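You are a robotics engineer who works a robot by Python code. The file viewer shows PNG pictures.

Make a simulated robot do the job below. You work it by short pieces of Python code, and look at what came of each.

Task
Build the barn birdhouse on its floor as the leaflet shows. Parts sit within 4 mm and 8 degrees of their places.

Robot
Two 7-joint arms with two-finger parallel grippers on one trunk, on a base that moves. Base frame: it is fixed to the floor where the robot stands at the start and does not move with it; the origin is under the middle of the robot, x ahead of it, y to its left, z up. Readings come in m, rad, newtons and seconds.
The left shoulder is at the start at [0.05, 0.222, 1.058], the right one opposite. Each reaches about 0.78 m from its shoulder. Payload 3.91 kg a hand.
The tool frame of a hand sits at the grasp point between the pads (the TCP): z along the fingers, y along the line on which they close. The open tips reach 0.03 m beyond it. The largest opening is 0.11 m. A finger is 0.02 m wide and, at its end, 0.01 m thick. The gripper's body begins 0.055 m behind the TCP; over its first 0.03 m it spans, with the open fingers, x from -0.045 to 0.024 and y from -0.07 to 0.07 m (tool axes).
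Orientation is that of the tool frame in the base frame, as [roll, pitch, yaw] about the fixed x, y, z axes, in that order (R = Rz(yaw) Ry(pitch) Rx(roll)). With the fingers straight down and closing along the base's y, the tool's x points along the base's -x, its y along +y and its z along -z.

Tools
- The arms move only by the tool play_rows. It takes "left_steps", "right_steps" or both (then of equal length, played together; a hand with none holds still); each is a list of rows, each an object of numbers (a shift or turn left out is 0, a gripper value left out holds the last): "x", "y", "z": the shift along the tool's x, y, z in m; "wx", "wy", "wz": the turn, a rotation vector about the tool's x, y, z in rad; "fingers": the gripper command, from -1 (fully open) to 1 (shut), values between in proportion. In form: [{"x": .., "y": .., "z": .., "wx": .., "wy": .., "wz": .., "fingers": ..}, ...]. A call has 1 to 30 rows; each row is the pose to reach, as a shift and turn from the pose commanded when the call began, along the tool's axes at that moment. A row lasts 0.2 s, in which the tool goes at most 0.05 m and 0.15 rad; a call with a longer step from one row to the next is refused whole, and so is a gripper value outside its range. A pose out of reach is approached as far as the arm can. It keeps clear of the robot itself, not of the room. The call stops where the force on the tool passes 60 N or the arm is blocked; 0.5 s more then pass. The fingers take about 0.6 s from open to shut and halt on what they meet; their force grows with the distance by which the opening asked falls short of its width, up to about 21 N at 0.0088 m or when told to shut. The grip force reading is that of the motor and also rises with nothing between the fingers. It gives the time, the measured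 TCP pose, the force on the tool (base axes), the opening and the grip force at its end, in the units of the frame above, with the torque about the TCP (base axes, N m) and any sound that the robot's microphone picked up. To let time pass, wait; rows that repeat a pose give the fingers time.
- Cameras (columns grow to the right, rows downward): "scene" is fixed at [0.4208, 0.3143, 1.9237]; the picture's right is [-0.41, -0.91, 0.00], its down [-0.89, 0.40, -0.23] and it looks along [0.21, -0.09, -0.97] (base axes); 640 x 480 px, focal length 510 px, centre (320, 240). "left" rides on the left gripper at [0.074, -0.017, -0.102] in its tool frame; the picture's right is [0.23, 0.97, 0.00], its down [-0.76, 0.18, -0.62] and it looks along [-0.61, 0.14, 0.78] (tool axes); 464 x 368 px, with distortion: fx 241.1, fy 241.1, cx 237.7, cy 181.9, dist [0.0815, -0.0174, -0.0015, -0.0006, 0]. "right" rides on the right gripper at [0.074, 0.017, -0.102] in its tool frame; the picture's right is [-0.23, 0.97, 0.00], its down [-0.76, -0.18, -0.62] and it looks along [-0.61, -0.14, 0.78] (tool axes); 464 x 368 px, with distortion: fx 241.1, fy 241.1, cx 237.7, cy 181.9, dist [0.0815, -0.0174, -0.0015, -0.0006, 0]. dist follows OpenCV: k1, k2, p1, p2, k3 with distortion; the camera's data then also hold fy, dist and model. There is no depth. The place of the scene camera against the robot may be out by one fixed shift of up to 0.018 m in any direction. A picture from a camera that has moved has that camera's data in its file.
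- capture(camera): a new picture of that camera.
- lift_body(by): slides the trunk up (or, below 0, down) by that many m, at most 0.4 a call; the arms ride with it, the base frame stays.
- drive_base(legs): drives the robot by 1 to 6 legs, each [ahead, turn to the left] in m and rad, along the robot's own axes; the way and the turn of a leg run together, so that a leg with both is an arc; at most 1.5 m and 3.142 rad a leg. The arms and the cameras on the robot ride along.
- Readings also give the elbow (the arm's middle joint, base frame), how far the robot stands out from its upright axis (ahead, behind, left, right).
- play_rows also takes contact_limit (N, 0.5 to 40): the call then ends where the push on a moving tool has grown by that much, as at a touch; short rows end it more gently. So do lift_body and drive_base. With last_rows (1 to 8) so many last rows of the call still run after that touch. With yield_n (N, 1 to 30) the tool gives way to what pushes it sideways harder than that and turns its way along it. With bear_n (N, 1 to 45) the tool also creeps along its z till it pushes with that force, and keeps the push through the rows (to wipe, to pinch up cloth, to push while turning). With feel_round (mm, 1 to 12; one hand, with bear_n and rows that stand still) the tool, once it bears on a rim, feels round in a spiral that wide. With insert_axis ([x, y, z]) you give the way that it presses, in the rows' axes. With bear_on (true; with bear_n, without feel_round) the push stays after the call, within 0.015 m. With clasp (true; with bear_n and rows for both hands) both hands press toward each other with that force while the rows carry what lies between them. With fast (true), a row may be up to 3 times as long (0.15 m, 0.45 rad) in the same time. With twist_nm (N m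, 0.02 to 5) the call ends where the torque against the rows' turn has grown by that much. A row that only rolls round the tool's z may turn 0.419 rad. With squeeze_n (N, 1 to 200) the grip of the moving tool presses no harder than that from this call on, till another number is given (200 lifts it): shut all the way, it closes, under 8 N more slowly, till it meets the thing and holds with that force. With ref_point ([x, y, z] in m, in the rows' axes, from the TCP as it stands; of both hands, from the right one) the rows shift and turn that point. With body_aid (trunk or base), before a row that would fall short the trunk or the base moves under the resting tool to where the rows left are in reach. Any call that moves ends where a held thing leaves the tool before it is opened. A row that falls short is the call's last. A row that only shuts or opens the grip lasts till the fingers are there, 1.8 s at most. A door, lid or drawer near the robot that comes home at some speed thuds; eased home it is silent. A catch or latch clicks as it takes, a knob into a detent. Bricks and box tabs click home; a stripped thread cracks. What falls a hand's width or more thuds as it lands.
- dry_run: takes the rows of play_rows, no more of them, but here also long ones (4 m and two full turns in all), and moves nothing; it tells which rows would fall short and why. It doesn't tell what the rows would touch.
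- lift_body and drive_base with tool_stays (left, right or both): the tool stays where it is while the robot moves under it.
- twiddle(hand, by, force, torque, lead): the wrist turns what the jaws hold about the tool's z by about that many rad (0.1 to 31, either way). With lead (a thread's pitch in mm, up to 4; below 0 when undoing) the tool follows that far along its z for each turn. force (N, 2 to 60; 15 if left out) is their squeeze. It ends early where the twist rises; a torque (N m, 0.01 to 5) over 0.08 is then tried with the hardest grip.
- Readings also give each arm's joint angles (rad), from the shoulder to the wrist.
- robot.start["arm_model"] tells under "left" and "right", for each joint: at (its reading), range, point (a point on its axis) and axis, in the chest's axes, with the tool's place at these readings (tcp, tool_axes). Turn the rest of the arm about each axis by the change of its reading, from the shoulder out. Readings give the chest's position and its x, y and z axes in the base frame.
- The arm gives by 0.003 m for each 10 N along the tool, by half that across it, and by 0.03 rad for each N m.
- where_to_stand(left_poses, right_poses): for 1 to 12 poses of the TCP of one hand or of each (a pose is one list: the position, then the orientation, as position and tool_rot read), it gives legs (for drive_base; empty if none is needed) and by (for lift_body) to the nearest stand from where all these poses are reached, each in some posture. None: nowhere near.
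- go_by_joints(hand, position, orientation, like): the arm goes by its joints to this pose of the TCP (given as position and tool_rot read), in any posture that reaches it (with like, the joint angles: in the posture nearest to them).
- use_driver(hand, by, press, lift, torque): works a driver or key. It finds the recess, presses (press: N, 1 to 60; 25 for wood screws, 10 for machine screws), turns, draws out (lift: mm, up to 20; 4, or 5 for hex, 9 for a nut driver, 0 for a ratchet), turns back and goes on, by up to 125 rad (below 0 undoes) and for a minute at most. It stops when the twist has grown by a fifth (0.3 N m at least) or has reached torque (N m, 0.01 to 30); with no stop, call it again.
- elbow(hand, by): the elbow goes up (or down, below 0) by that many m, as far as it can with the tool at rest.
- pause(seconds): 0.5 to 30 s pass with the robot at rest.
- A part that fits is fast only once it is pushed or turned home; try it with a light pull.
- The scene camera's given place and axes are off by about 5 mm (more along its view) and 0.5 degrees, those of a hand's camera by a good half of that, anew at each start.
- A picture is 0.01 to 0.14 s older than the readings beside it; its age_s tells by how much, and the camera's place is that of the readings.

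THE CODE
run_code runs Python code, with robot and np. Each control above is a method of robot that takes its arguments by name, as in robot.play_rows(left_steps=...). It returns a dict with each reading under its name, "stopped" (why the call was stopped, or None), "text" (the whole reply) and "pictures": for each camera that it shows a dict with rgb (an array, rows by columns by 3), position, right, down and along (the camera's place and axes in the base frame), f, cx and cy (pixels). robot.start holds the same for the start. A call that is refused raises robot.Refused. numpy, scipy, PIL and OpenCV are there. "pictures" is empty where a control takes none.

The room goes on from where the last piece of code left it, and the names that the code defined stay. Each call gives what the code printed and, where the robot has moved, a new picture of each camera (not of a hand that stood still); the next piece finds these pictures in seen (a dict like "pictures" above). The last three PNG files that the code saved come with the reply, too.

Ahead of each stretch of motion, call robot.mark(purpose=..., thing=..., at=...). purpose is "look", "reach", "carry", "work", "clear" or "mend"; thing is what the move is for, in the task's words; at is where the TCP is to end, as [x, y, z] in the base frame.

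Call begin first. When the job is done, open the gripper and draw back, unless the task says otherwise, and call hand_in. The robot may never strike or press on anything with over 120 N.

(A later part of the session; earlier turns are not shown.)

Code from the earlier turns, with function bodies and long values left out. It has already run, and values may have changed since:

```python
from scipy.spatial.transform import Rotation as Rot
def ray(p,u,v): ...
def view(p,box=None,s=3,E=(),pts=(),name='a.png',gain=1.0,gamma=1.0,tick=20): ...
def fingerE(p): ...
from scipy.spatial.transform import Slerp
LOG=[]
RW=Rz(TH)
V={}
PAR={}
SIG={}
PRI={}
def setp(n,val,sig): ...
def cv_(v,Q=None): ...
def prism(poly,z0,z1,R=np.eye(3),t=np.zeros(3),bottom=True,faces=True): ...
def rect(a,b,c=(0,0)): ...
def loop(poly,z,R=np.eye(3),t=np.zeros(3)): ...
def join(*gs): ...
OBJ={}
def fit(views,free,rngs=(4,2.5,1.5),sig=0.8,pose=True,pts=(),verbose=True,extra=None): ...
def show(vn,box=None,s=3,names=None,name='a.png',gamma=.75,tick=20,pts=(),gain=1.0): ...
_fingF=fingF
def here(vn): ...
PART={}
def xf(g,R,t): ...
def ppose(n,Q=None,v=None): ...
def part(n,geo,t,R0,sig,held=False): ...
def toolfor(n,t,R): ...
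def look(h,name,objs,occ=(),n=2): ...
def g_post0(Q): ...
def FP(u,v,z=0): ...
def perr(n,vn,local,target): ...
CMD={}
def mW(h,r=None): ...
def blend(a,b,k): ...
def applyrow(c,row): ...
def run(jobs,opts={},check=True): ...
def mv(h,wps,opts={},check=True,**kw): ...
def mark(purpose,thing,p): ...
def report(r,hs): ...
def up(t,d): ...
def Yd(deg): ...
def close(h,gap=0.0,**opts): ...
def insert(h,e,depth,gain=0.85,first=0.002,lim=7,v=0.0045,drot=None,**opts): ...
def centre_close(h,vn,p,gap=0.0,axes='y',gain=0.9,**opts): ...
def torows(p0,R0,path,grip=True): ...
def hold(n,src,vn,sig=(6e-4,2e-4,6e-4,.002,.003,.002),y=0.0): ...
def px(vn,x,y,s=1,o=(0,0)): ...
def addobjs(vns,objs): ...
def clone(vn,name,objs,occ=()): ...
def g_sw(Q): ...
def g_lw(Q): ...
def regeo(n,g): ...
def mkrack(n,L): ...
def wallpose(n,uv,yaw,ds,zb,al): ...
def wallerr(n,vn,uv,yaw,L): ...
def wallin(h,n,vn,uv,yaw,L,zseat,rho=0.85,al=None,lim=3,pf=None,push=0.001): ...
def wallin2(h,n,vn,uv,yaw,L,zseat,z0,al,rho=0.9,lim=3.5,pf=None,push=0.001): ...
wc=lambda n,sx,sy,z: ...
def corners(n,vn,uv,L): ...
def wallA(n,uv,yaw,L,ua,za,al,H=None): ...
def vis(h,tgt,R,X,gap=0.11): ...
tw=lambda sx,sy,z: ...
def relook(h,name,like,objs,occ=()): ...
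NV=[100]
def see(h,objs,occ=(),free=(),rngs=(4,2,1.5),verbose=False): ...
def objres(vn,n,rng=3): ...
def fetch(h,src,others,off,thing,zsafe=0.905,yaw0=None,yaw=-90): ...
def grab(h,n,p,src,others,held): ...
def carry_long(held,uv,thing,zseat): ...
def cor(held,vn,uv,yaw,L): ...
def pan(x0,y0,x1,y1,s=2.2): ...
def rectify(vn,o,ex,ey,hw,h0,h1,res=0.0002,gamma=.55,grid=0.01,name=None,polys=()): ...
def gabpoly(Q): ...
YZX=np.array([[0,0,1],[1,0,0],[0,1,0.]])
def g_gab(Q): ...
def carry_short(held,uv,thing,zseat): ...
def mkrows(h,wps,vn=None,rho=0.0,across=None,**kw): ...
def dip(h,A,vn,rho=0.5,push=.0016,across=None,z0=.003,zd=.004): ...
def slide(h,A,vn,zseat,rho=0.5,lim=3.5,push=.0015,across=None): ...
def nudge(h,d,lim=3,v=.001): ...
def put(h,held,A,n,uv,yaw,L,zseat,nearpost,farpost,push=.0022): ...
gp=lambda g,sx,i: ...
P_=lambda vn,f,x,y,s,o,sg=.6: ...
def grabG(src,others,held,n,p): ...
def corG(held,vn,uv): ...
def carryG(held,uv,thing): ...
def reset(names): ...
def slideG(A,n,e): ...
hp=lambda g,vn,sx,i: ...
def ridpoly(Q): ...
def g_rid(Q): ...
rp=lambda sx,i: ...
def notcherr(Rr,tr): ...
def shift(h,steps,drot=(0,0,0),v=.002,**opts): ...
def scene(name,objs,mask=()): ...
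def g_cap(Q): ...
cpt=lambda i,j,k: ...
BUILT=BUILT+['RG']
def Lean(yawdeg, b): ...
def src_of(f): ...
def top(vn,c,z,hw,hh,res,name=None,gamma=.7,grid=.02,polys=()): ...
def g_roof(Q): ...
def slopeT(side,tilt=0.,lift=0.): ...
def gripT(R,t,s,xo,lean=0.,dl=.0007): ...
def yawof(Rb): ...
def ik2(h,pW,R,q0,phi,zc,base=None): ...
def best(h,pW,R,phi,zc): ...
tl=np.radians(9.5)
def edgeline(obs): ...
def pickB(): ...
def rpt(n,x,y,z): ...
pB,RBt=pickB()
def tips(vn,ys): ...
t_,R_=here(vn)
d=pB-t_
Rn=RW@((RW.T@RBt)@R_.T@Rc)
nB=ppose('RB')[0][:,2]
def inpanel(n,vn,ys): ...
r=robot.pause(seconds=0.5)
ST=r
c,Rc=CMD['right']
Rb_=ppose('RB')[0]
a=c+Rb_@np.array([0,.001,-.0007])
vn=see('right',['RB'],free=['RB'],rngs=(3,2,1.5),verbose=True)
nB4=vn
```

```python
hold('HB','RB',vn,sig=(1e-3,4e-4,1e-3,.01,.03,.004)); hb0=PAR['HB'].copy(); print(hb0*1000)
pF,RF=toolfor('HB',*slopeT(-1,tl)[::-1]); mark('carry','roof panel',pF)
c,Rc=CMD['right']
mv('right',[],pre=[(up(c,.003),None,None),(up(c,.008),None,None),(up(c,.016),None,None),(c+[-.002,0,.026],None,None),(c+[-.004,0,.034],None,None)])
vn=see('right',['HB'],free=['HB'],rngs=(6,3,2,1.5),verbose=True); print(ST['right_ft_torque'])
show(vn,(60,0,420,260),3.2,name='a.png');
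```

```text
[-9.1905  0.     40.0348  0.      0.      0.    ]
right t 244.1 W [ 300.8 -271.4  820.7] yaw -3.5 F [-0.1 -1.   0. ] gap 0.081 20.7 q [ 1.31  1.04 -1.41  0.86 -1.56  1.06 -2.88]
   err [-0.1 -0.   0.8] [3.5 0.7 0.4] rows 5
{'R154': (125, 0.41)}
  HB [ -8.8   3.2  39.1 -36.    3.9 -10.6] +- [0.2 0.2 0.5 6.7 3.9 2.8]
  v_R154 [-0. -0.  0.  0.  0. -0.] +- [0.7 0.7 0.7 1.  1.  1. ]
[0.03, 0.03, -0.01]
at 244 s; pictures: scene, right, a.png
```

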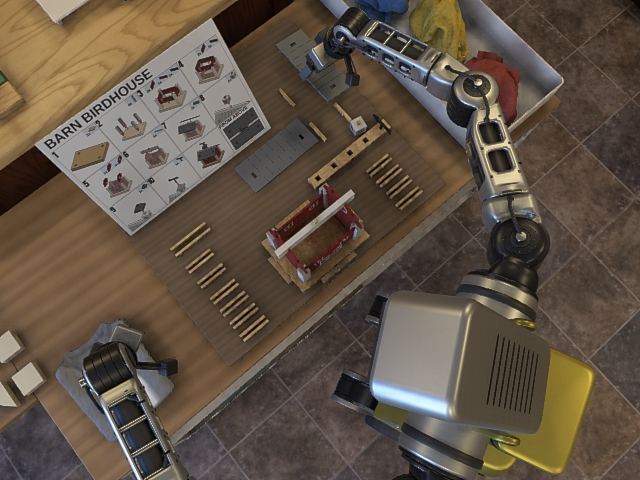

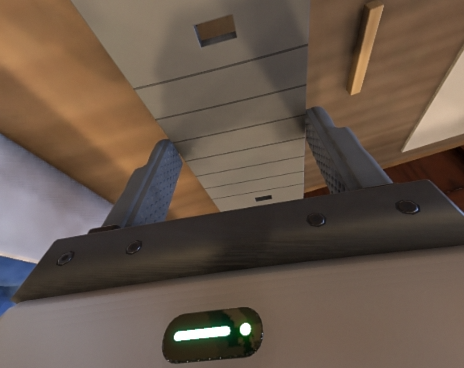

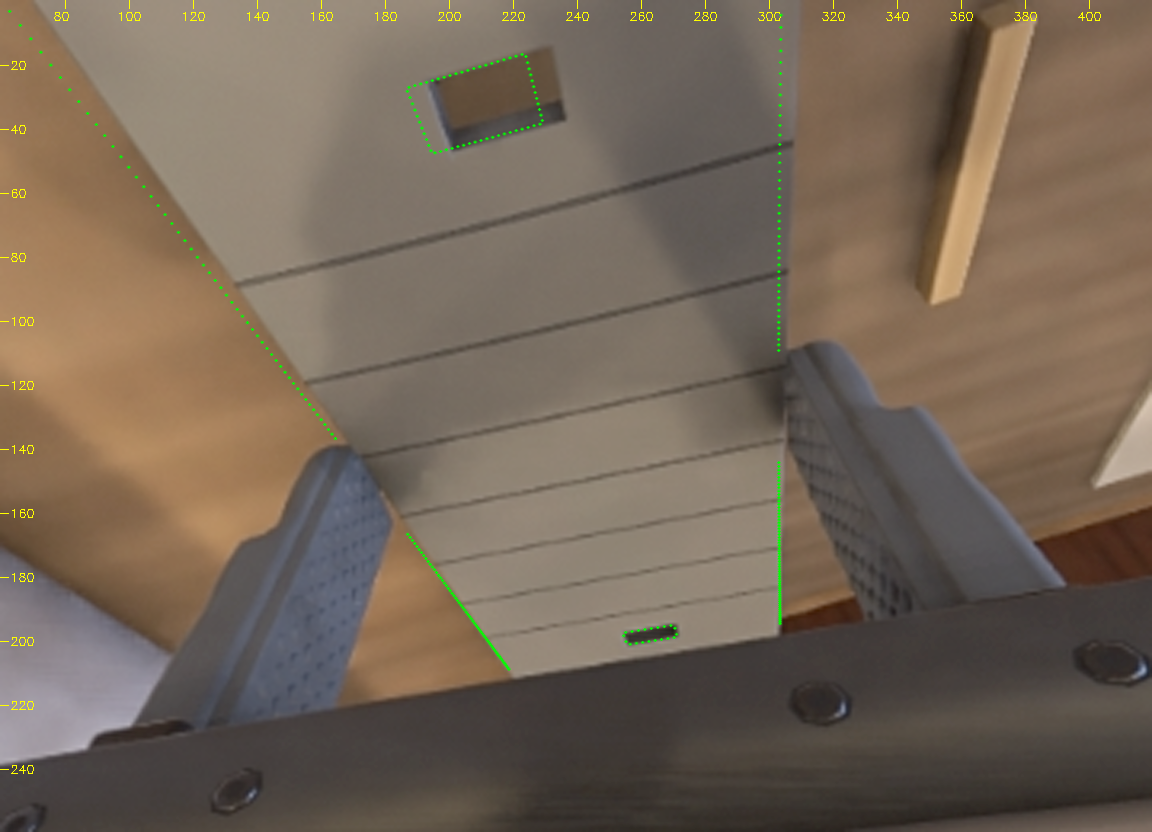

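```python
def hold2(n,src,vn,sig=(1e-3,4e-4,1e-3,.01,.03,.004)):
    R,t=ppose(src); tt,RR=here(vn); part(n,PART[src]['geo'],RR.T@(t-tt),RR.T@R,sig,True)
hold2('HB','RB',nB4); print(PAR['HB']*1000)
fit([vn],['HB'],rngs=(3,2,1.5)); nB5=vn
print(inpanel('HB',vn,[-.051,-.041,.041,.051]))
show(vn,(60,0,420,260),3.2,name='a.png')
Rs,ts=slopeT(-1,tl); pF,RF=toolfor('HB',ts,Rs); nF=slopeT(-1)[0][:,2]; print(pF,yawof(RF),nF)
def pathB(hov):
    c,Rc=CMD['right']
    Rm=RW@Slerp([0,1],Rot.from_matrix([Rc,RW.T@RF]))([.12,.62]).as_matrix()
    return [(np.array([.26,-.25,.93]),Rm[0]),(np.array([.06,-.10,1.04]),Rm[1]),(pF+nF*(hov+.03)+[0,0,.03],RF),(pF+nF*hov,RF)]
job=mkrows('right',pathB(.045),v=.032,w=.11,rad=.06); print(len(job[0]),robot.dry_run(right_steps=job[0])['text'])
# clearance of the panel's corners along the path
Rh,th_=ppose('HB')
for row in job[0]:
    p,R=applyrow(CMD['right'],row); cs=np.array([p+R@(th_+Rh@np.array([x,y,0])) for x in(-.1,.1) for y in(.0367,-.0454)])
    print(p.round(3),'minz %.3f'%cs[:,2].min(),'u',cs[:,0].min().round(3),cs[:,0].max().round(3),'v',cs[:,1].min().round(3),cs[:,1].max().round(3))
```

```text
[-9.1905  4.5442 40.0348  0.      0.      0.    ]
{'R154': (204, 0.17)}
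  HB [-9.1  4.5 40.1 -1.2 -2.7 -0. ] +- [0.1 0.1 0.2 4.3 1.6 2.1]
  v_R154 [-0. -0. -0. -0.  0.  0.] +- [0.7 0.7 0.7 1.  1.  1. ]
[[-21.8 -55.3   3.4]
 [-21.7 -45.3   3.3]
 [-21.2  36.7   2.7]
 [-21.1  46.7   2.7]]
[-0.0783  0.0308  0.9065] -104.61470271249901 [-0.5947 -0.0007  0.8039]
22 every row is in reach
[ 0.294 -0.268  0.838] minz 0.796 u 0.216 0.418 v -0.306 -0.22
[ 0.284 -0.262  0.866] minz 0.823 u 0.205 0.41 v -0.306 -0.21
[ 0.272 -0.256  0.895] minz 0.849 u 0.192 0.4 v -0.305 -0.2
[ 0.256 -0.246  0.92 ] minz 0.873 u 0.176 0.386 v -0.3 -0.186
[ 0.237 -0.232  0.94 ] minz 0.890 u 0.157 0.369 v -0.295 -0.165
[ 0.214 -0.216  0.955] minz 0.903 u 0.135 0.347 v -0.288 -0.143
[ 0.191 -0.198  0.968] minz 0.913 u 0.114 0.324 v -0.279 -0.12
[ 0.168 -0.181  0.981] minz 0.924 u 0.094 0.3 v -0.269 -0.099
[ 0.145 -0.164  0.993] minz 0.935 u 0.074 0.275 v -0.259 -0.078
[ 0.122 -0.147  1.006] minz 0.947 u 0.055 0.248 v -0.248 -0.058
[ 0.099 -0.129  1.018] minz 0.958 u 0.037 0.221 v -0.236 -0.038
[ 0.076 -0.112  1.028] minz 0.967 u 0.019 0.192 v -0.224 -0.019
[ 0.05  -0.093  1.032] minz 0.971 u -0.001 0.16 v -0.21 -0.0
[ 0.025 -0.075  1.031] minz 0.970 u -0.02 0.129 v -0.194 0.018
[-0.    -0.057  1.026] minz 0.966 u -0.039 0.096 v -0.179 0.035
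[-0.025 -0.039  1.02 ] minz 0.961 u -0.057 0.063 v -0.162 0.051
[-0.05  -0.022  1.014] minz 0.956 u -0.075 0.031 v -0.146 0.066
[-0.075 -0.003  1.008] minz 0.951 u -0.093 -0.004 v -0.127 0.082
[-0.099  0.014  1.   ] minz 0.945 u -0.108 -0.038 v -0.109 0.095
[-0.114  0.028  0.984] minz 0.931 u -0.118 -0.061 v -0.094 0.106
[-0.109  0.031  0.955] minz 0.901 u -0.113 -0.056 v -0.091 0.109
[-0.105  0.031  0.943] minz 0.889 u -0.109 -0.052 v -0.091 0.109
at 244 s; pictures: scene, a.png
```

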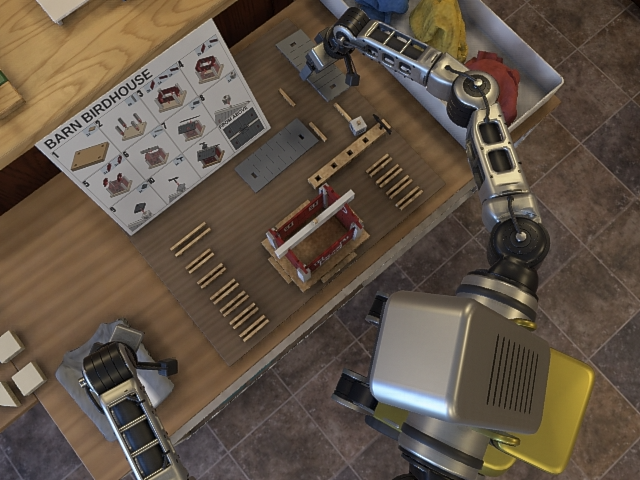

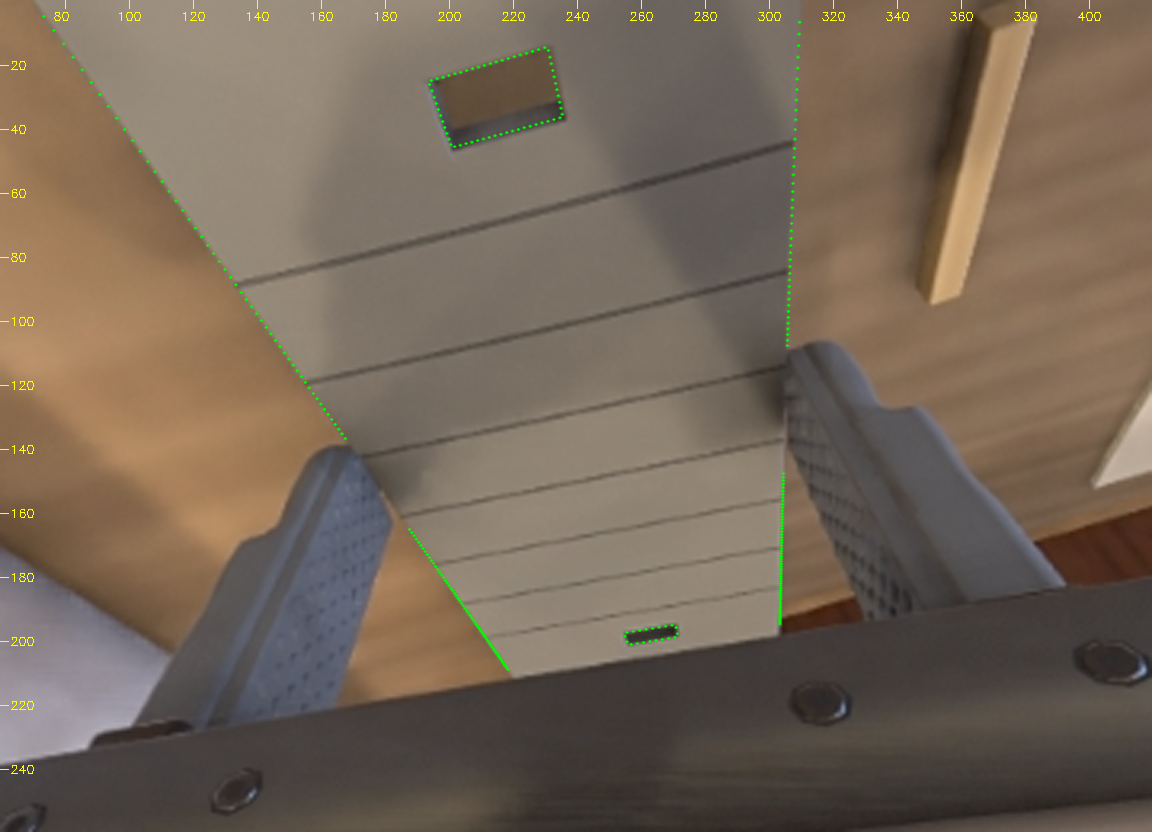

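```python
mark('carry','roof panel',pF)
run({'right':job},check=False)
vn=see('right',['HB'],free=['HB'],rngs=(4,2,1.5),verbose=True); nF1=vn
V[vn]['objs']=BUILT+['HB']
show(vn,(0,0,464,290),2.6,name='a.png');
```

```text
right t 248.9 W [-106.2   32.5  941.7] yaw -104.6 F [ 0.4 -0.4  0. ] gap 0.081 20.3 q [ 2.26 -0.02 -2.04  2.23 -1.42  1.65  1.03]
   err [-1.2  1.8 -1. ] [ 3.6  3.4 -0.7] rows 22
{'R155': (205, 0.17)}
  HB [-8.9  4.3 40.1  3.7  0.6 -0.4] +- [0.1 0.1 0.2 4.  1.4 2. ]
  v_R155 [-0.  0.  0.  0.  0.  0.] +- [0.7 0.7 0.7 1.  1.  1. ]
at 249 s; pictures: scene, right, a.png
```

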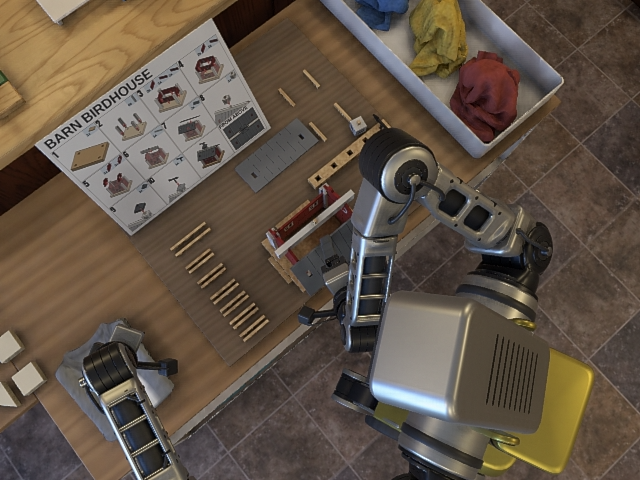

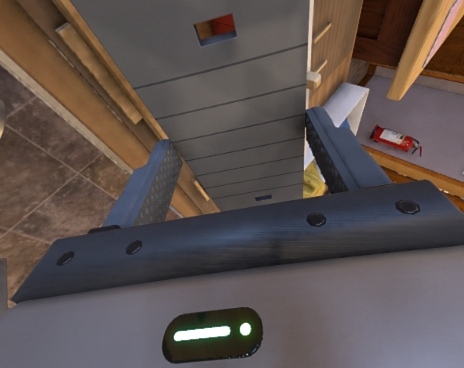

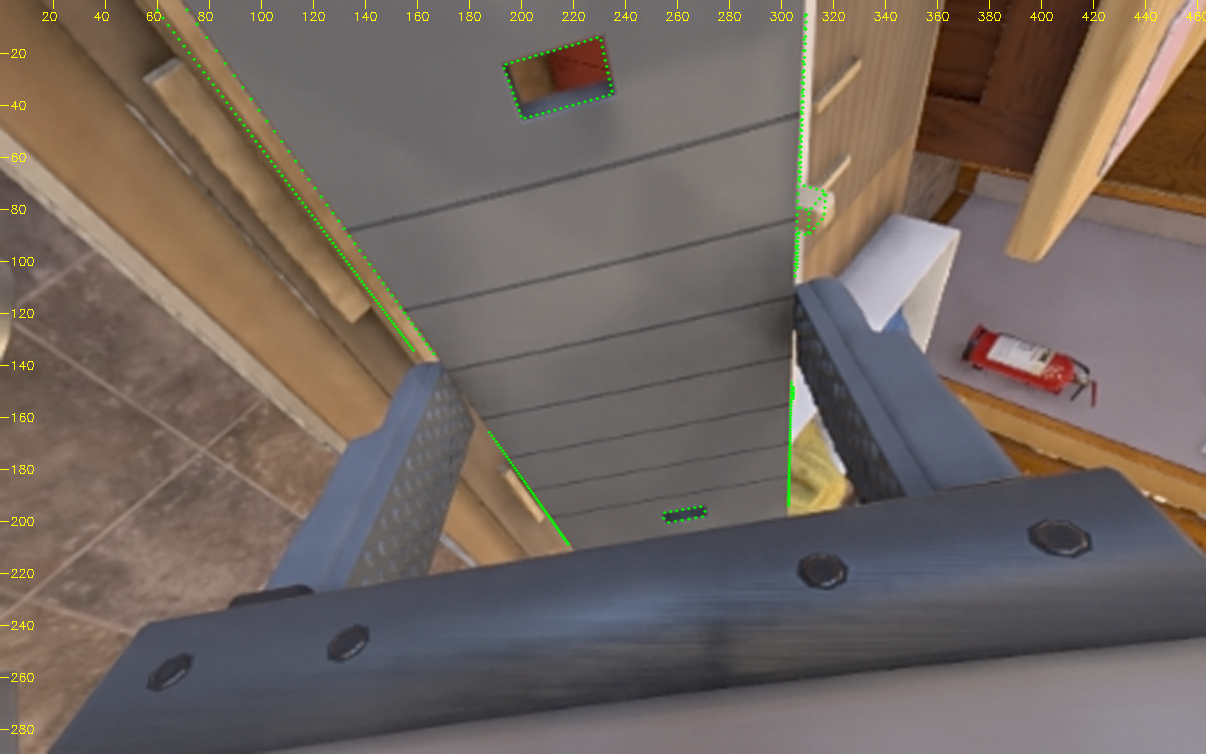

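```python
def scenepart(sn,src,vn,mask,objs=None):
    R,t=ppose(src,PAR,V[vn]); part('SB',PART[src]['geo'],t,R,[.003,.003,.0007,.003,.003,.004])
    scene(sn,(objs or ['floor','RG','GL','BL','WB2'])+['SB'],mask); V[sn]['occ']=[o for o in BUILT if o not in V[sn]['objs']]
    fit([sn],['SB'],rngs=(2.5,1.5,1.5),verbose=1); print(' scene-hand',((PAR['SB'][:3]-t)*1000).round(1))
m=[[(322,268),(340,255),(352,250),(352,200),(362,170),(420,170),(420,340),(300,330),(300,305),(325,295)]]
scenepart('S13','HB',vn,m)
show('S13',(255,185,375,310),8,name='a.png')
show(vn,(270,30,350,120),10,name='b.png',gamma=1.2);
print(PAR['rid']*1000)
```

```text
{'S13': (243, 0.23)}
  SB [-80.8   8.8 920.3  -0.2   0.    0.7] +- [0.5 0.2 0.7 2.9 3.  3.9]
 scene-hand [-1.9 -0.8 -0. ]
[  6.4351 100.2934  31.3811  75.2242   3.5955   4.5172   4.0685   9.6248]
at 249 s; pictures: a.png, b.png
```

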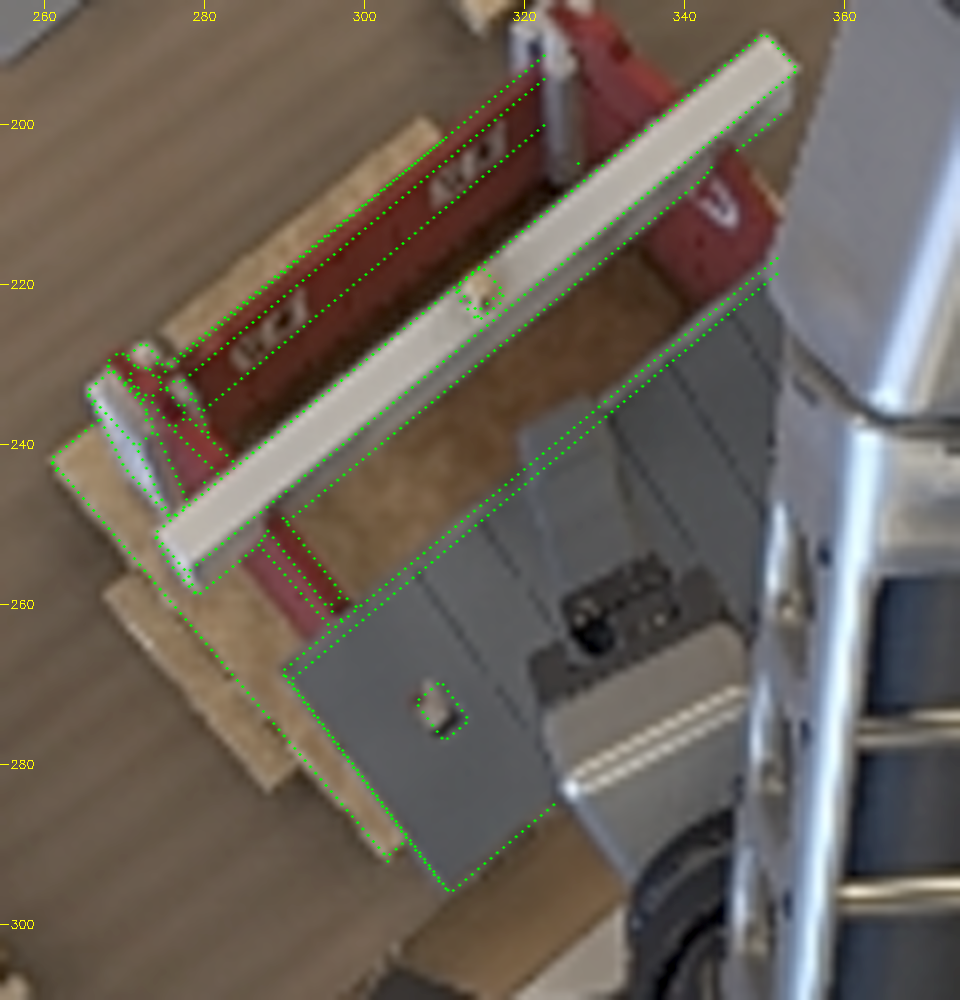

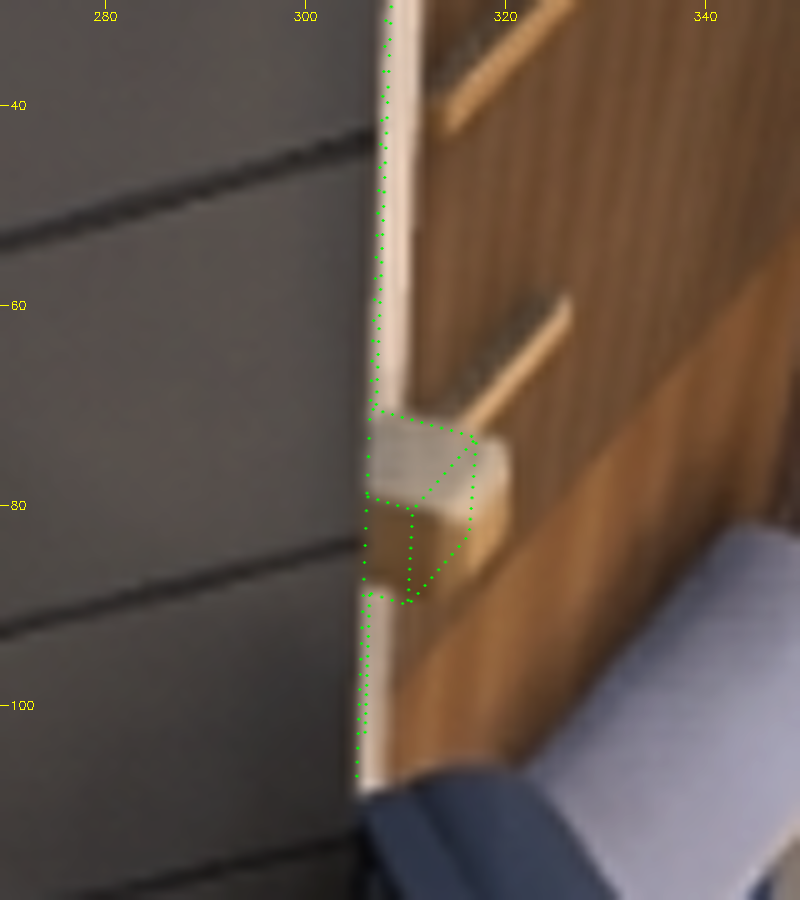

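```python
def g_rid(Q):
    w,L,H,c,a,dp,pg,ph=Q['rid']; ch=Q['peg_c']
    A_=np.c_[rect(pg,pg),np.full(4,H+ph)]; B_=np.c_[rect(pg-ch[0],pg-ch[0]),np.full(4,H+ph+ch[1])]
    E=np.concatenate([np.stack([A_,B_],1),np.stack([B_,np.roll(B_,-1,0)],1)])
    return join(prism(ridpoly(Q),-w,w,YZX),prism(rect(pg,pg),H,H+ph),(E,[B_]+[np.array([A_[i],A_[(i+1)%4],B_[(i+1)%4],B_[i]]) for i in range(4)]))
setp('peg_c',[.0012,.002],[.0006,.001]); PART['RG']['geo']=g_rid
V[vn]['objs']=['floor','RG','HB']; V[vn]['occ']=[o for o in BUILT if o not in('floor','RG')]
SIG['v_'+vn][:]=[.002]*3+[.002]*3
def tie(n,vn):  # scene estimate of the held panel's centre
    t0=PAR['SB'][:3].copy()
    return lambda Q:(ppose(n,Q,V[vn])[1]-t0)/np.array([.0008,.0006,.001])
fit([vn],[],rngs=(4,2.5,1.5),extra=tie('HB',vn),verbose=2)
show(vn,(270,30,350,120),10,name='b.png',gamma=1.2);
def rooferr(n,vn,side,tilt):
    Rs,ts=slopeT(side,tilt); R,t=ppose(n,PAR,V[vn]); R0=slopeT(side)[0]
    e=np.array([(t+R@[x,0,0]-ts-Rs@[x,0,0])@R0 for x in(-.075,.075)])
    print('hole errs (x,e,n)',(e*1000).round(1).tolist(),'rot',(Rot.from_matrix(Rs.T@R).as_rotvec()*1000).round(1)); return e
def toroof(h,n,vn,side,tilt,lift):
    Rs,ts=slopeT(side,tilt,lift); p,Rb=toolfor(n,ts,Rs); t_,R_=here(vn); c,Rc=CMD[h]
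    return c+p-t_,RW@((RW.T@Rb)@R_.T@Rc)
tl=np.radians(8.5); rooferr('HB',vn,-1,tl)
Rs,ts=slopeT(-1,tl); p,Rb=toolfor('HB',ts,Rs); R0s,t0s=slopeT(-1)
print('finger in slope frame',[((p+RW.T@Rb@np.array([.01,y,.0312])-t0s)@R0s*1000).round(1) for y in(.041,.051,.055)],'ridge corner',((FP(-.0064,0,PAR['RG'][2]+PAR['rid'][2]-PAR['floor'][2])-t0s)@R0s*1000).round(1),'hole',((ts-t0s)@R0s*1000).round(1))
```

```text
{'R155': (321, 0.15)}
  v_R155 [-0.9  0.2 -1.7 -0.7  0.7  0.5] +- [0.3 0.3 0.1 1.8 1.7 1.6]
hole errs (x,e,n) [[-1.2, -3.8, 45.2], [-1.2, -3.9, 44.2]] rot [ 9.1  6.1 -2.1]
finger in slope frame [array([-20.6,  35.8,  11.9]), array([-20.5,  45.7,  13.3]), array([-20.5,  49.6,  13.9])] ridge corner [ 0.  46.4 11.1] hole [-0.  -0.3  4.6]
at 249 s; pictures: b.png
```

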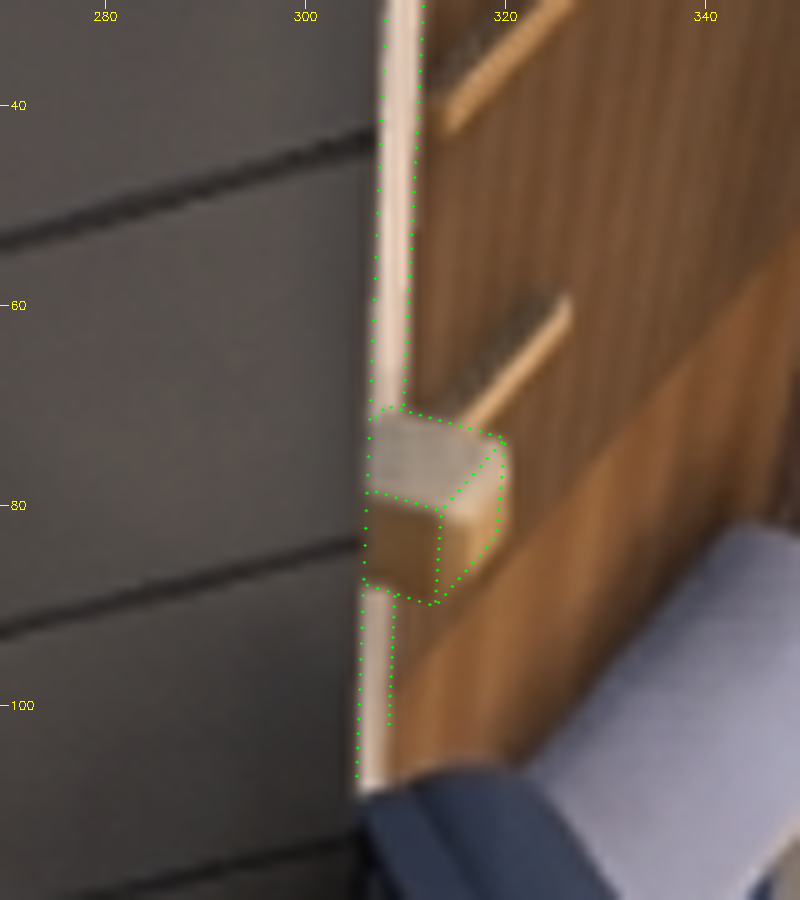

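```python
OBJ['RG']=lambda Q,v:xf(g_rid(Q),*ppose('RG',Q,v))
tl=np.radians(8.3); p,Rb=toroof('right','HB',vn,-1,tl,.011)
mv('right',[(p+nF*.012,Rb),(p,Rb)],v=[.012,.005],rad=.003,ease=False,opts=dict())
def roofview(h,n,objs,sn=None,mask=(),sobjs=None):
    NV[0]+=1; vn=h[0].upper()+str(NV[0]); look(h,vn,objs+[n],[o for o in BUILT if o not in objs],n=4)
    SIG['v_'+vn][:]=[.0012]*3+[.002]*3; PAR['v_'+vn][:]=PRI['v_'+vn][:]=VOFF
    fit([vn],[n],rngs=(3,2,1.5),verbose=0)
    if sn:
        scenepart(sn,n,vn,mask,sobjs); fit([vn],[n],rngs=(2,1.5),extra=tie(n,vn),verbose=2)
    else: fit([vn],[n],rngs=(1.5,),verbose=2)
    return vn
VOFF=PAR['v_'+vn].copy()
m=[[(312,255),(325,243),(335,250),(350,245),(350,200),(362,170),(420,170),(420,340),(300,330),(295,300),(318,285)]]
vn=roofview('right','HB',['floor','RG','GL'],'S14',m); nF2=vn; rooferr('HB',vn,-1,tl)
show(vn,(40,0,360,150),3.7,name='a.png'); show(vn,(180,0,250,60),12,name='b.png'); show('S14',(255,185,375,310),8,name='c.png');
```

```text
right t 250.2 W [-82.4  30.1 916. ] yaw -104.4 F [ 0.2 -0.5 -0.7] gap 0.081 21.1 q [ 2.2  -0.01 -2.15  2.2  -1.52  1.6   1.01]
   err [-0.9  0.3 -2. ] [ 2.7 -3.4  4.2] rows 5
{'S14': (223, 0.21)}
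  SB [-55.5   7.1 893.1  -0.1   0.   -0.1] +- [0.6 0.2 0.7 2.9 3.  3.8]
 scene-hand [ 0.4 -1.4 -0. ]
{'R156': (346, 0.19)}
  HB [-8.9  4.5 40.1  7.2  1.   0.4] +- [0.1 0.1 0.2 4.5 1.6 2.3]
  v_R156 [-1.1  0.5 -0.5 -0.6  2.1  1.7] +- [0.2 0.3 0.1 1.2 1.5 1.4]
hole errs (x,e,n) [[0.5, -0.0, 10.0], [0.5, 0.4, 9.6]] rot [1.8 3.1 2.4]
at 250 s; pictures: scene, right, a.png, b.png, c.png
```

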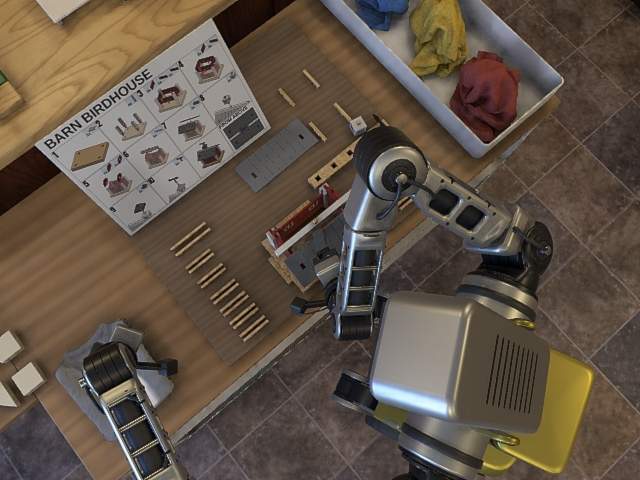

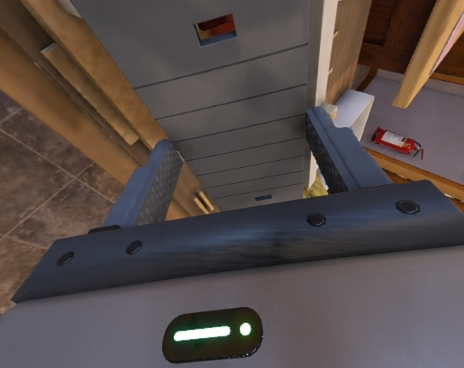

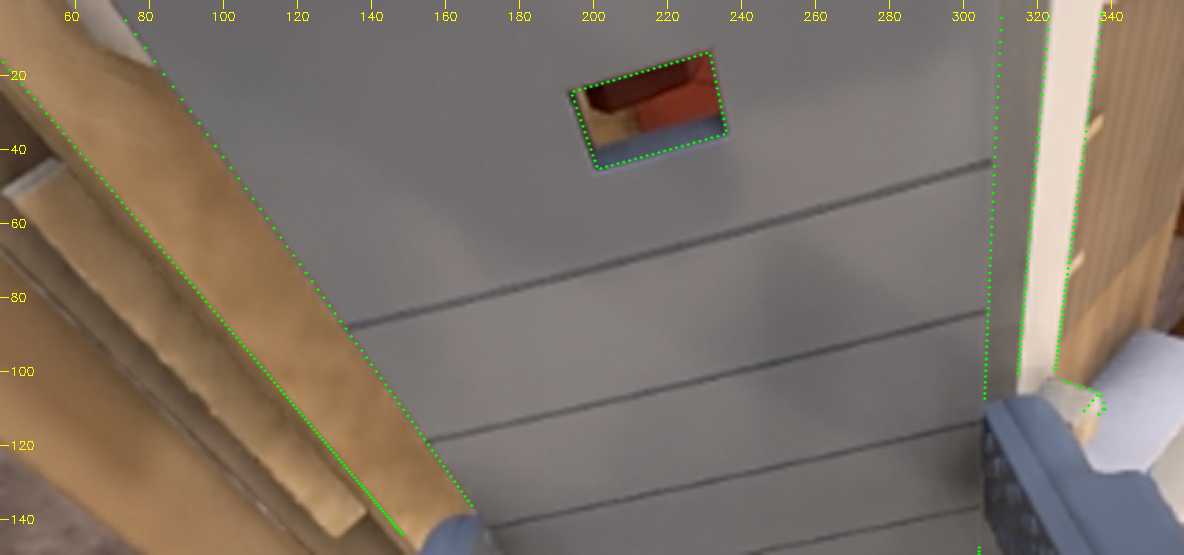

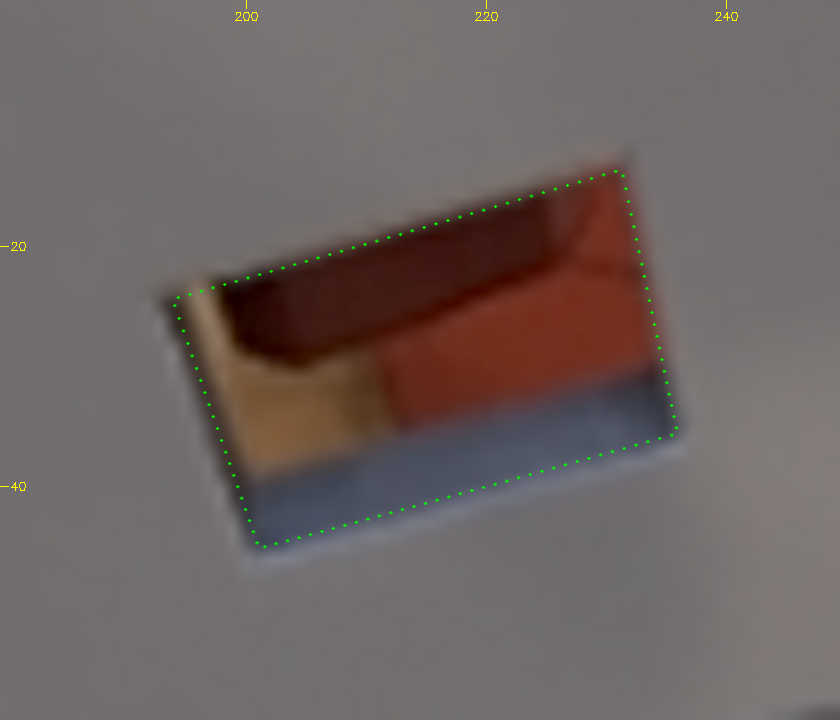

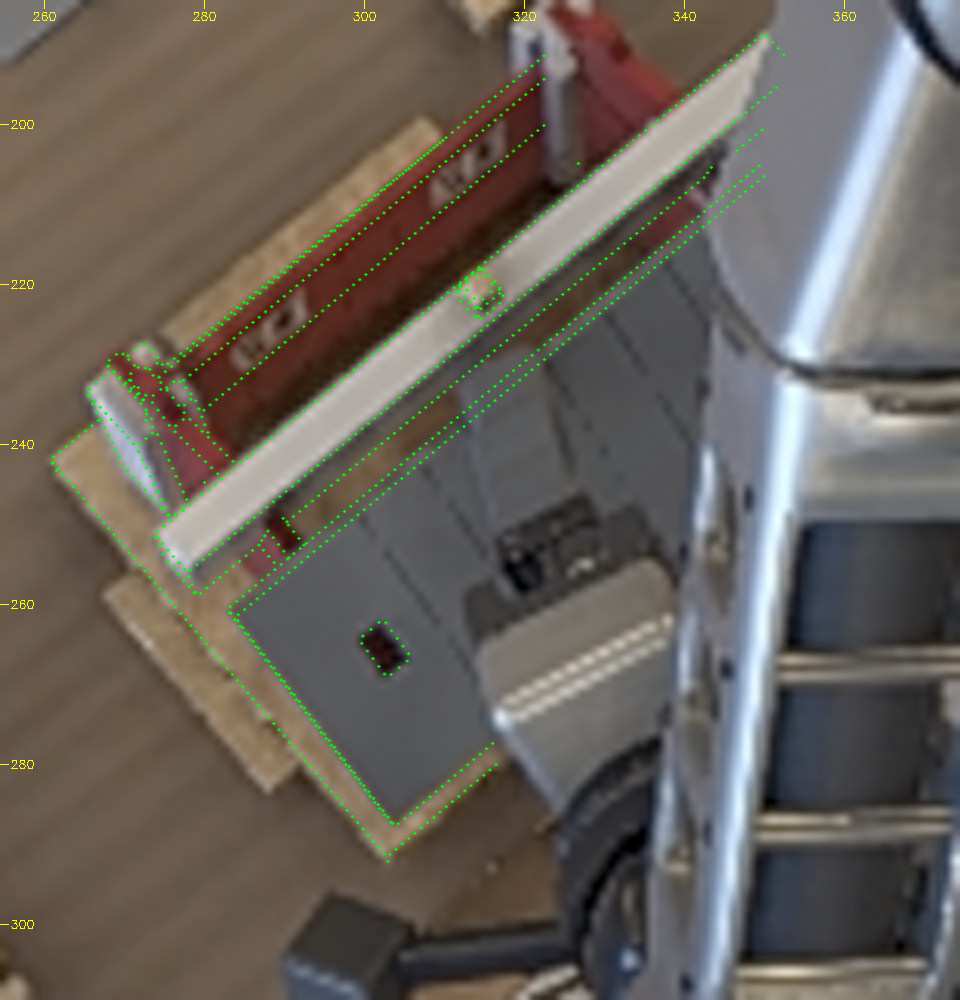

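```python
def tabE(side,vv,n0=.0115,hw=.006):
    R,t=slopeT(side); c=t+np.array([0,vv,0]); E=loop(rect(.0025,hw),n0,R,c)[0]; return E
view(cv_(V[vn]),(180,0,250,60),12,E=list(tabE(-1,.075))+list(tabE(-1,.075,.0095,.006)),name='b.png',gamma=.55)
R0s,t0s=slopeT(-1); cam=cv_(V[vn])
def onslope(cam,x,y,side,n0):
    R,t=slopeT(side); d=ray(cam,x,y); s_=(n0-(cam['position']-t)@R[:,2])/(d@R[:,2]); return (cam['position']+s_*d-t)@R*1000
for (x,y) in[(302,366),(555,265),(238,348),(590,225)]:
    a=px(vn,x,y,12,(180,0)); print([onslope(cam,a[1],a[2],-1,n0).round(1) for n0 in(.0095,.0115,.013)])
print(R0s[:,0])
```

```text
[array([-71. ,  -5.2,   9.5]), array([-72. ,  -5.1,  11.5]), array([-72.7,  -5.1,  13. ])]
[array([-71.3,   4.5,   9.5]), array([-72.2,   4.3,  11.5]), array([-72.9,   4.2,  13. ])]
[array([-72.3,  -7.1,   9.5]), array([-73.2,  -7.1,  11.5]), array([-73.9,  -7. ,  13. ])]
[array([-72.1,   6. ,   9.5]), array([-73. ,   5.8,  11.5]), array([-73.7,   5.6,  13. ])]
[ 0.0012 -1.      0.    ]
at 250 s; pictures: b.png
```

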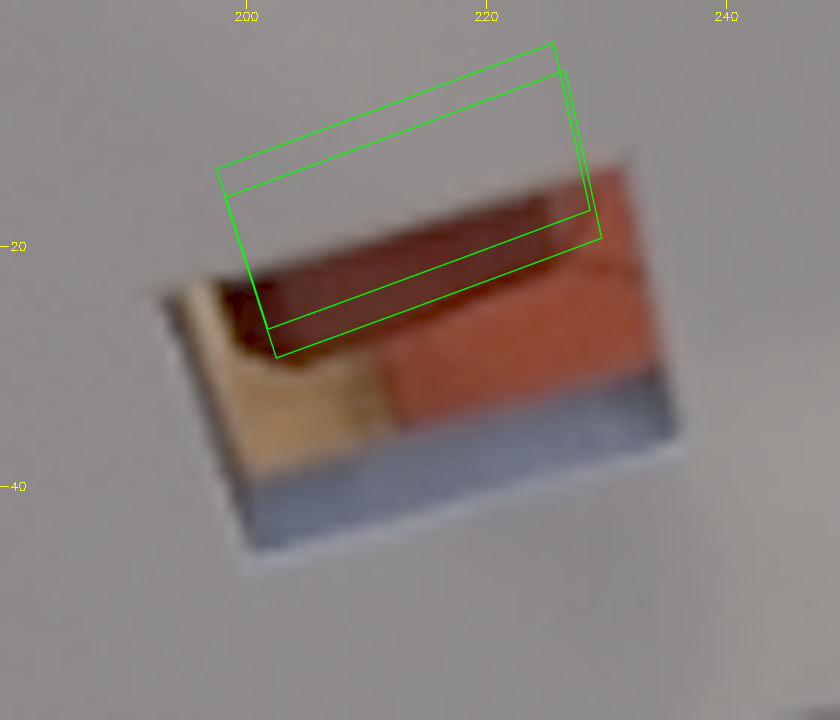

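```python
c,Rc=CMD['right']
shift('right',[-nF*.0088],v=.002,contact_limit=2.5); print(ST['right_ft_torque'])
VOFF=PAR['v_'+vn].copy()
m=[[(308,250),(322,238),(332,245),(345,240),(343,200),(355,170),(420,170),(420,340),(300,330),(288,295),(316,283)]]
vn=roofview('right','HB',['floor','RG','GL'],'S15',m); nF3=vn; rooferr('HB',vn,-1,tl)
view(cv_(V[vn]),(180,0,250,60),12,E=list(tabE(-1,.075)),name='b.png',gamma=.55); show('S15',(255,185,375,310),8,name='c.png',names=[]);show(vn,(140,0,360,230),4,name='a.png');
```

```text
right t 251.5 W [-76.5  29.7 909.1] yaw -104.4 F [-0.2  0.6 -0.3] gap 0.081 20.7 q [ 2.18 -0.01 -2.17  2.19 -1.54  1.59  1.  ]
   err [-0.3 -0.  -1.8] [ 2.7 -3.4  4.2] rows 5
[-0.02, 0.0, -0.02]
{'S15': (181, 0.54)}
  SB [-49.6   7.8 885.8   0.1  -0.   -0.6] +- [0.5 0.2 0.7 2.9 3.  3.8]
 scene-hand [ 0.3  0.8 -0. ]
{'R157': (343, 0.19)}
  HB [-8.9  4.5 40.   0.4  2.5  0.1] +- [0.1 0.1 0.2 4.1 1.6 2.1]
  v_R157 [-0.2 -0.8 -2.3  2.6  1.7  1.4] +- [0.1 0.1 0.1 1.2 1.1 1.3]
hole errs (x,e,n) [[1.5, 0.4, 1.1], [1.5, 0.8, 0.0]] rot [7.4 7.5 1.8]
at 252 s; pictures: scene, right, b.png, c.png, a.png
```

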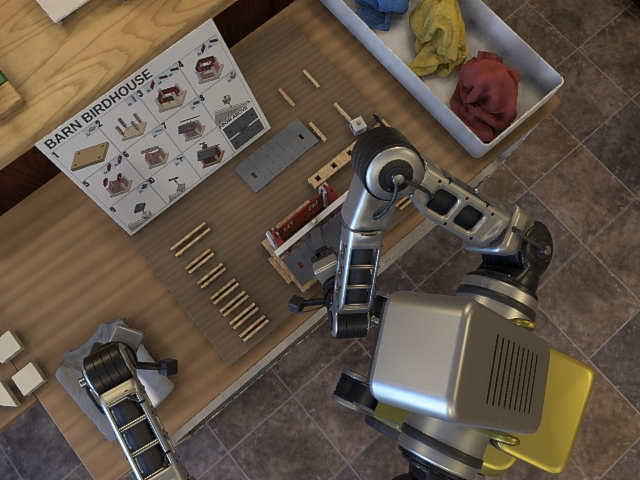

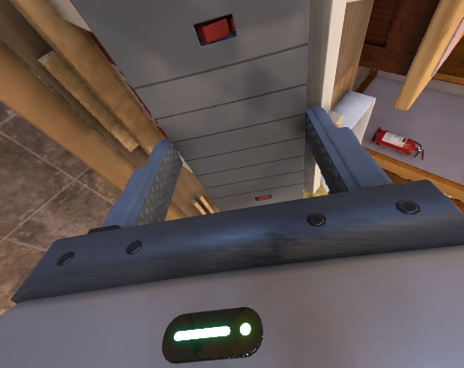

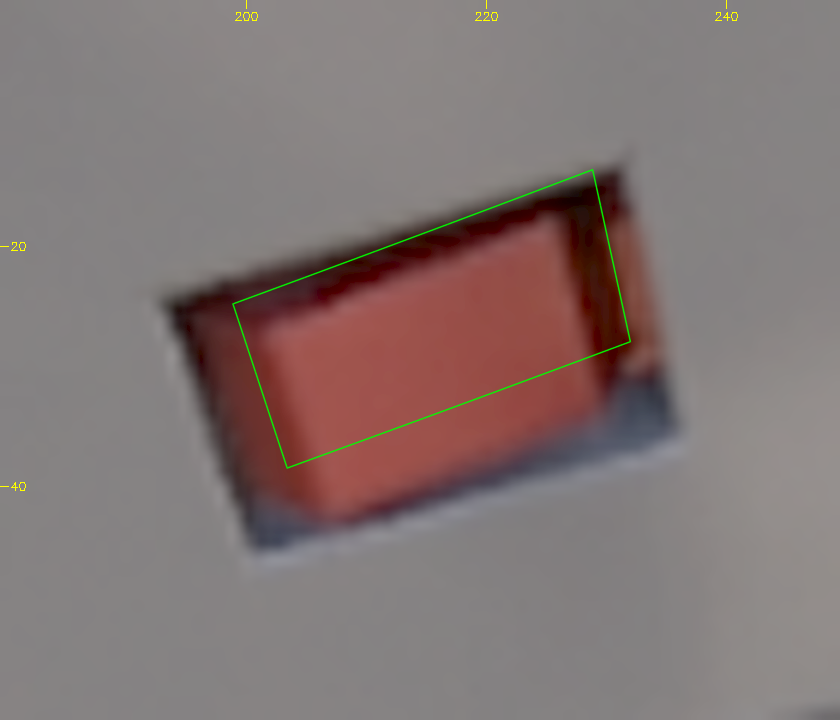

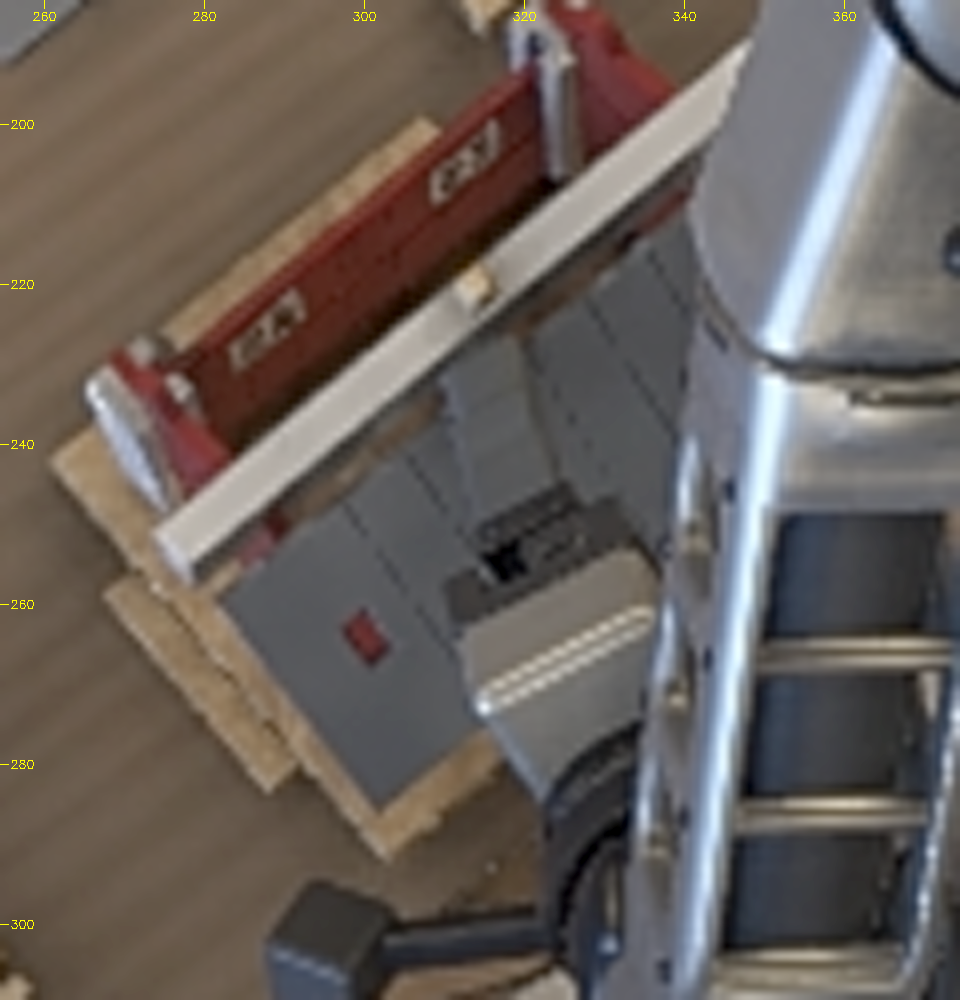

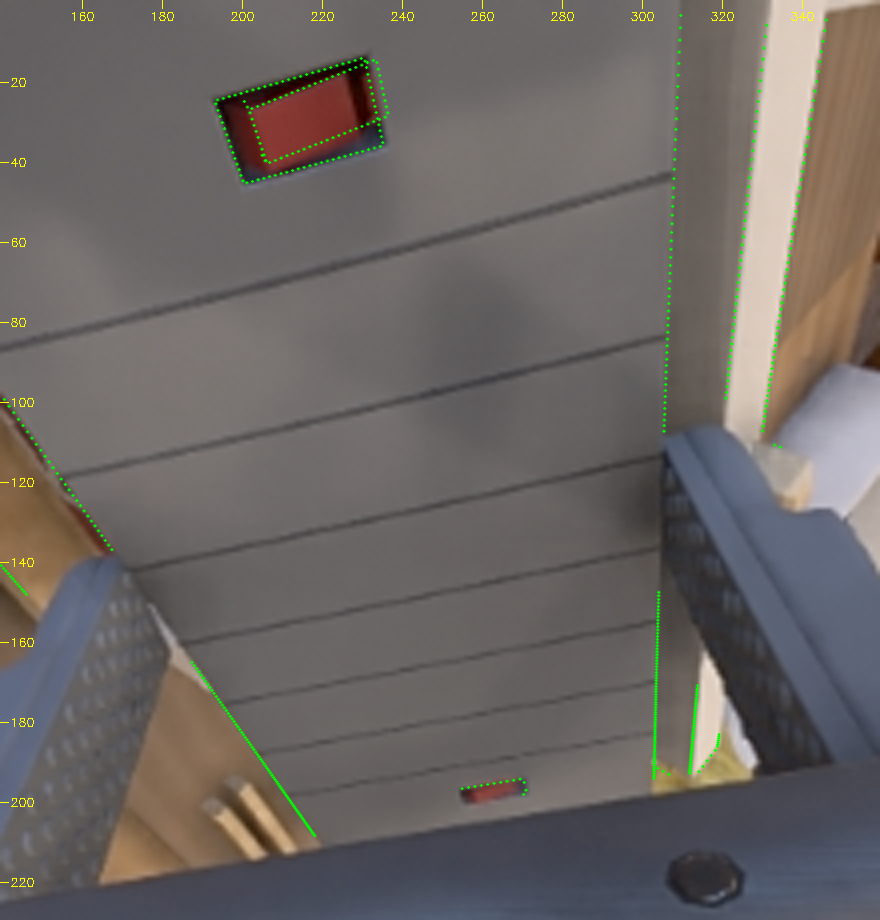

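```python
c,Rc=CMD['right']; eF=slopeT(-1)[0][:,1]
mark('clear','roof panel',c+nF*.04)
mv('right',[(c+nF*.035+[0,.01,0],RW@Rc)],pre=[(c,None,.088),(c,None,.088),(c+nF*.003,None,.090)],v=.015,ease=False)
part('RF',g_roof,slopeT(-1)[1],slopeT(-1)[0],[.002,.002,.002,.03,.03,.01])
NV[0]+=1; vn='R%d'%NV[0]; look('right',vn,['floor','RG','RF'],[o for o in BUILT if o not in('floor','RG')],n=4); SIG['v_'+vn][:]=[.0012]*3+[.002]*3; PAR['v_'+vn][:]=PRI['v_'+vn][:]=[-.001,.0005,-.001,0,0,0]
fit([vn],['RF'],rngs=(5,3,2,1.5),verbose=2); rooferr('RF',vn,-1,0); nF4=vn
show(vn,(100,0,400,230),4,name='a.png');
```

```text
right t 253.4 W [-96.2  40.4 940. ] yaw -104.5 F [ 0.1 -0.1 -0.4] gap 0.0902 0.2 q [ 2.24 -0.02 -2.06  2.18 -1.44  1.65  0.98]
   err [0.8 0.6 0.9] [ 3.9 -2.8  3. ] rows 6
{'R158': (465, 0.16)}
  RF [-48.2   8.9 880.2  -3.2  22.5  -8.4] +- [0.3 0.3 0.2 2.3 6.8 1.9]
  v_R158 [-1.4  0.6 -2.2 -2.3 -0.5  0.7] +- [0.3 0.3 0.1 1.3 1.6 1.3]
hole errs (x,e,n) [[-0.3, -1.4, -0.9], [-0.3, -2.1, 0.2]] rot [-22.5  -7.5  -4.9]
at 253 s; pictures: scene, right, a.png
```

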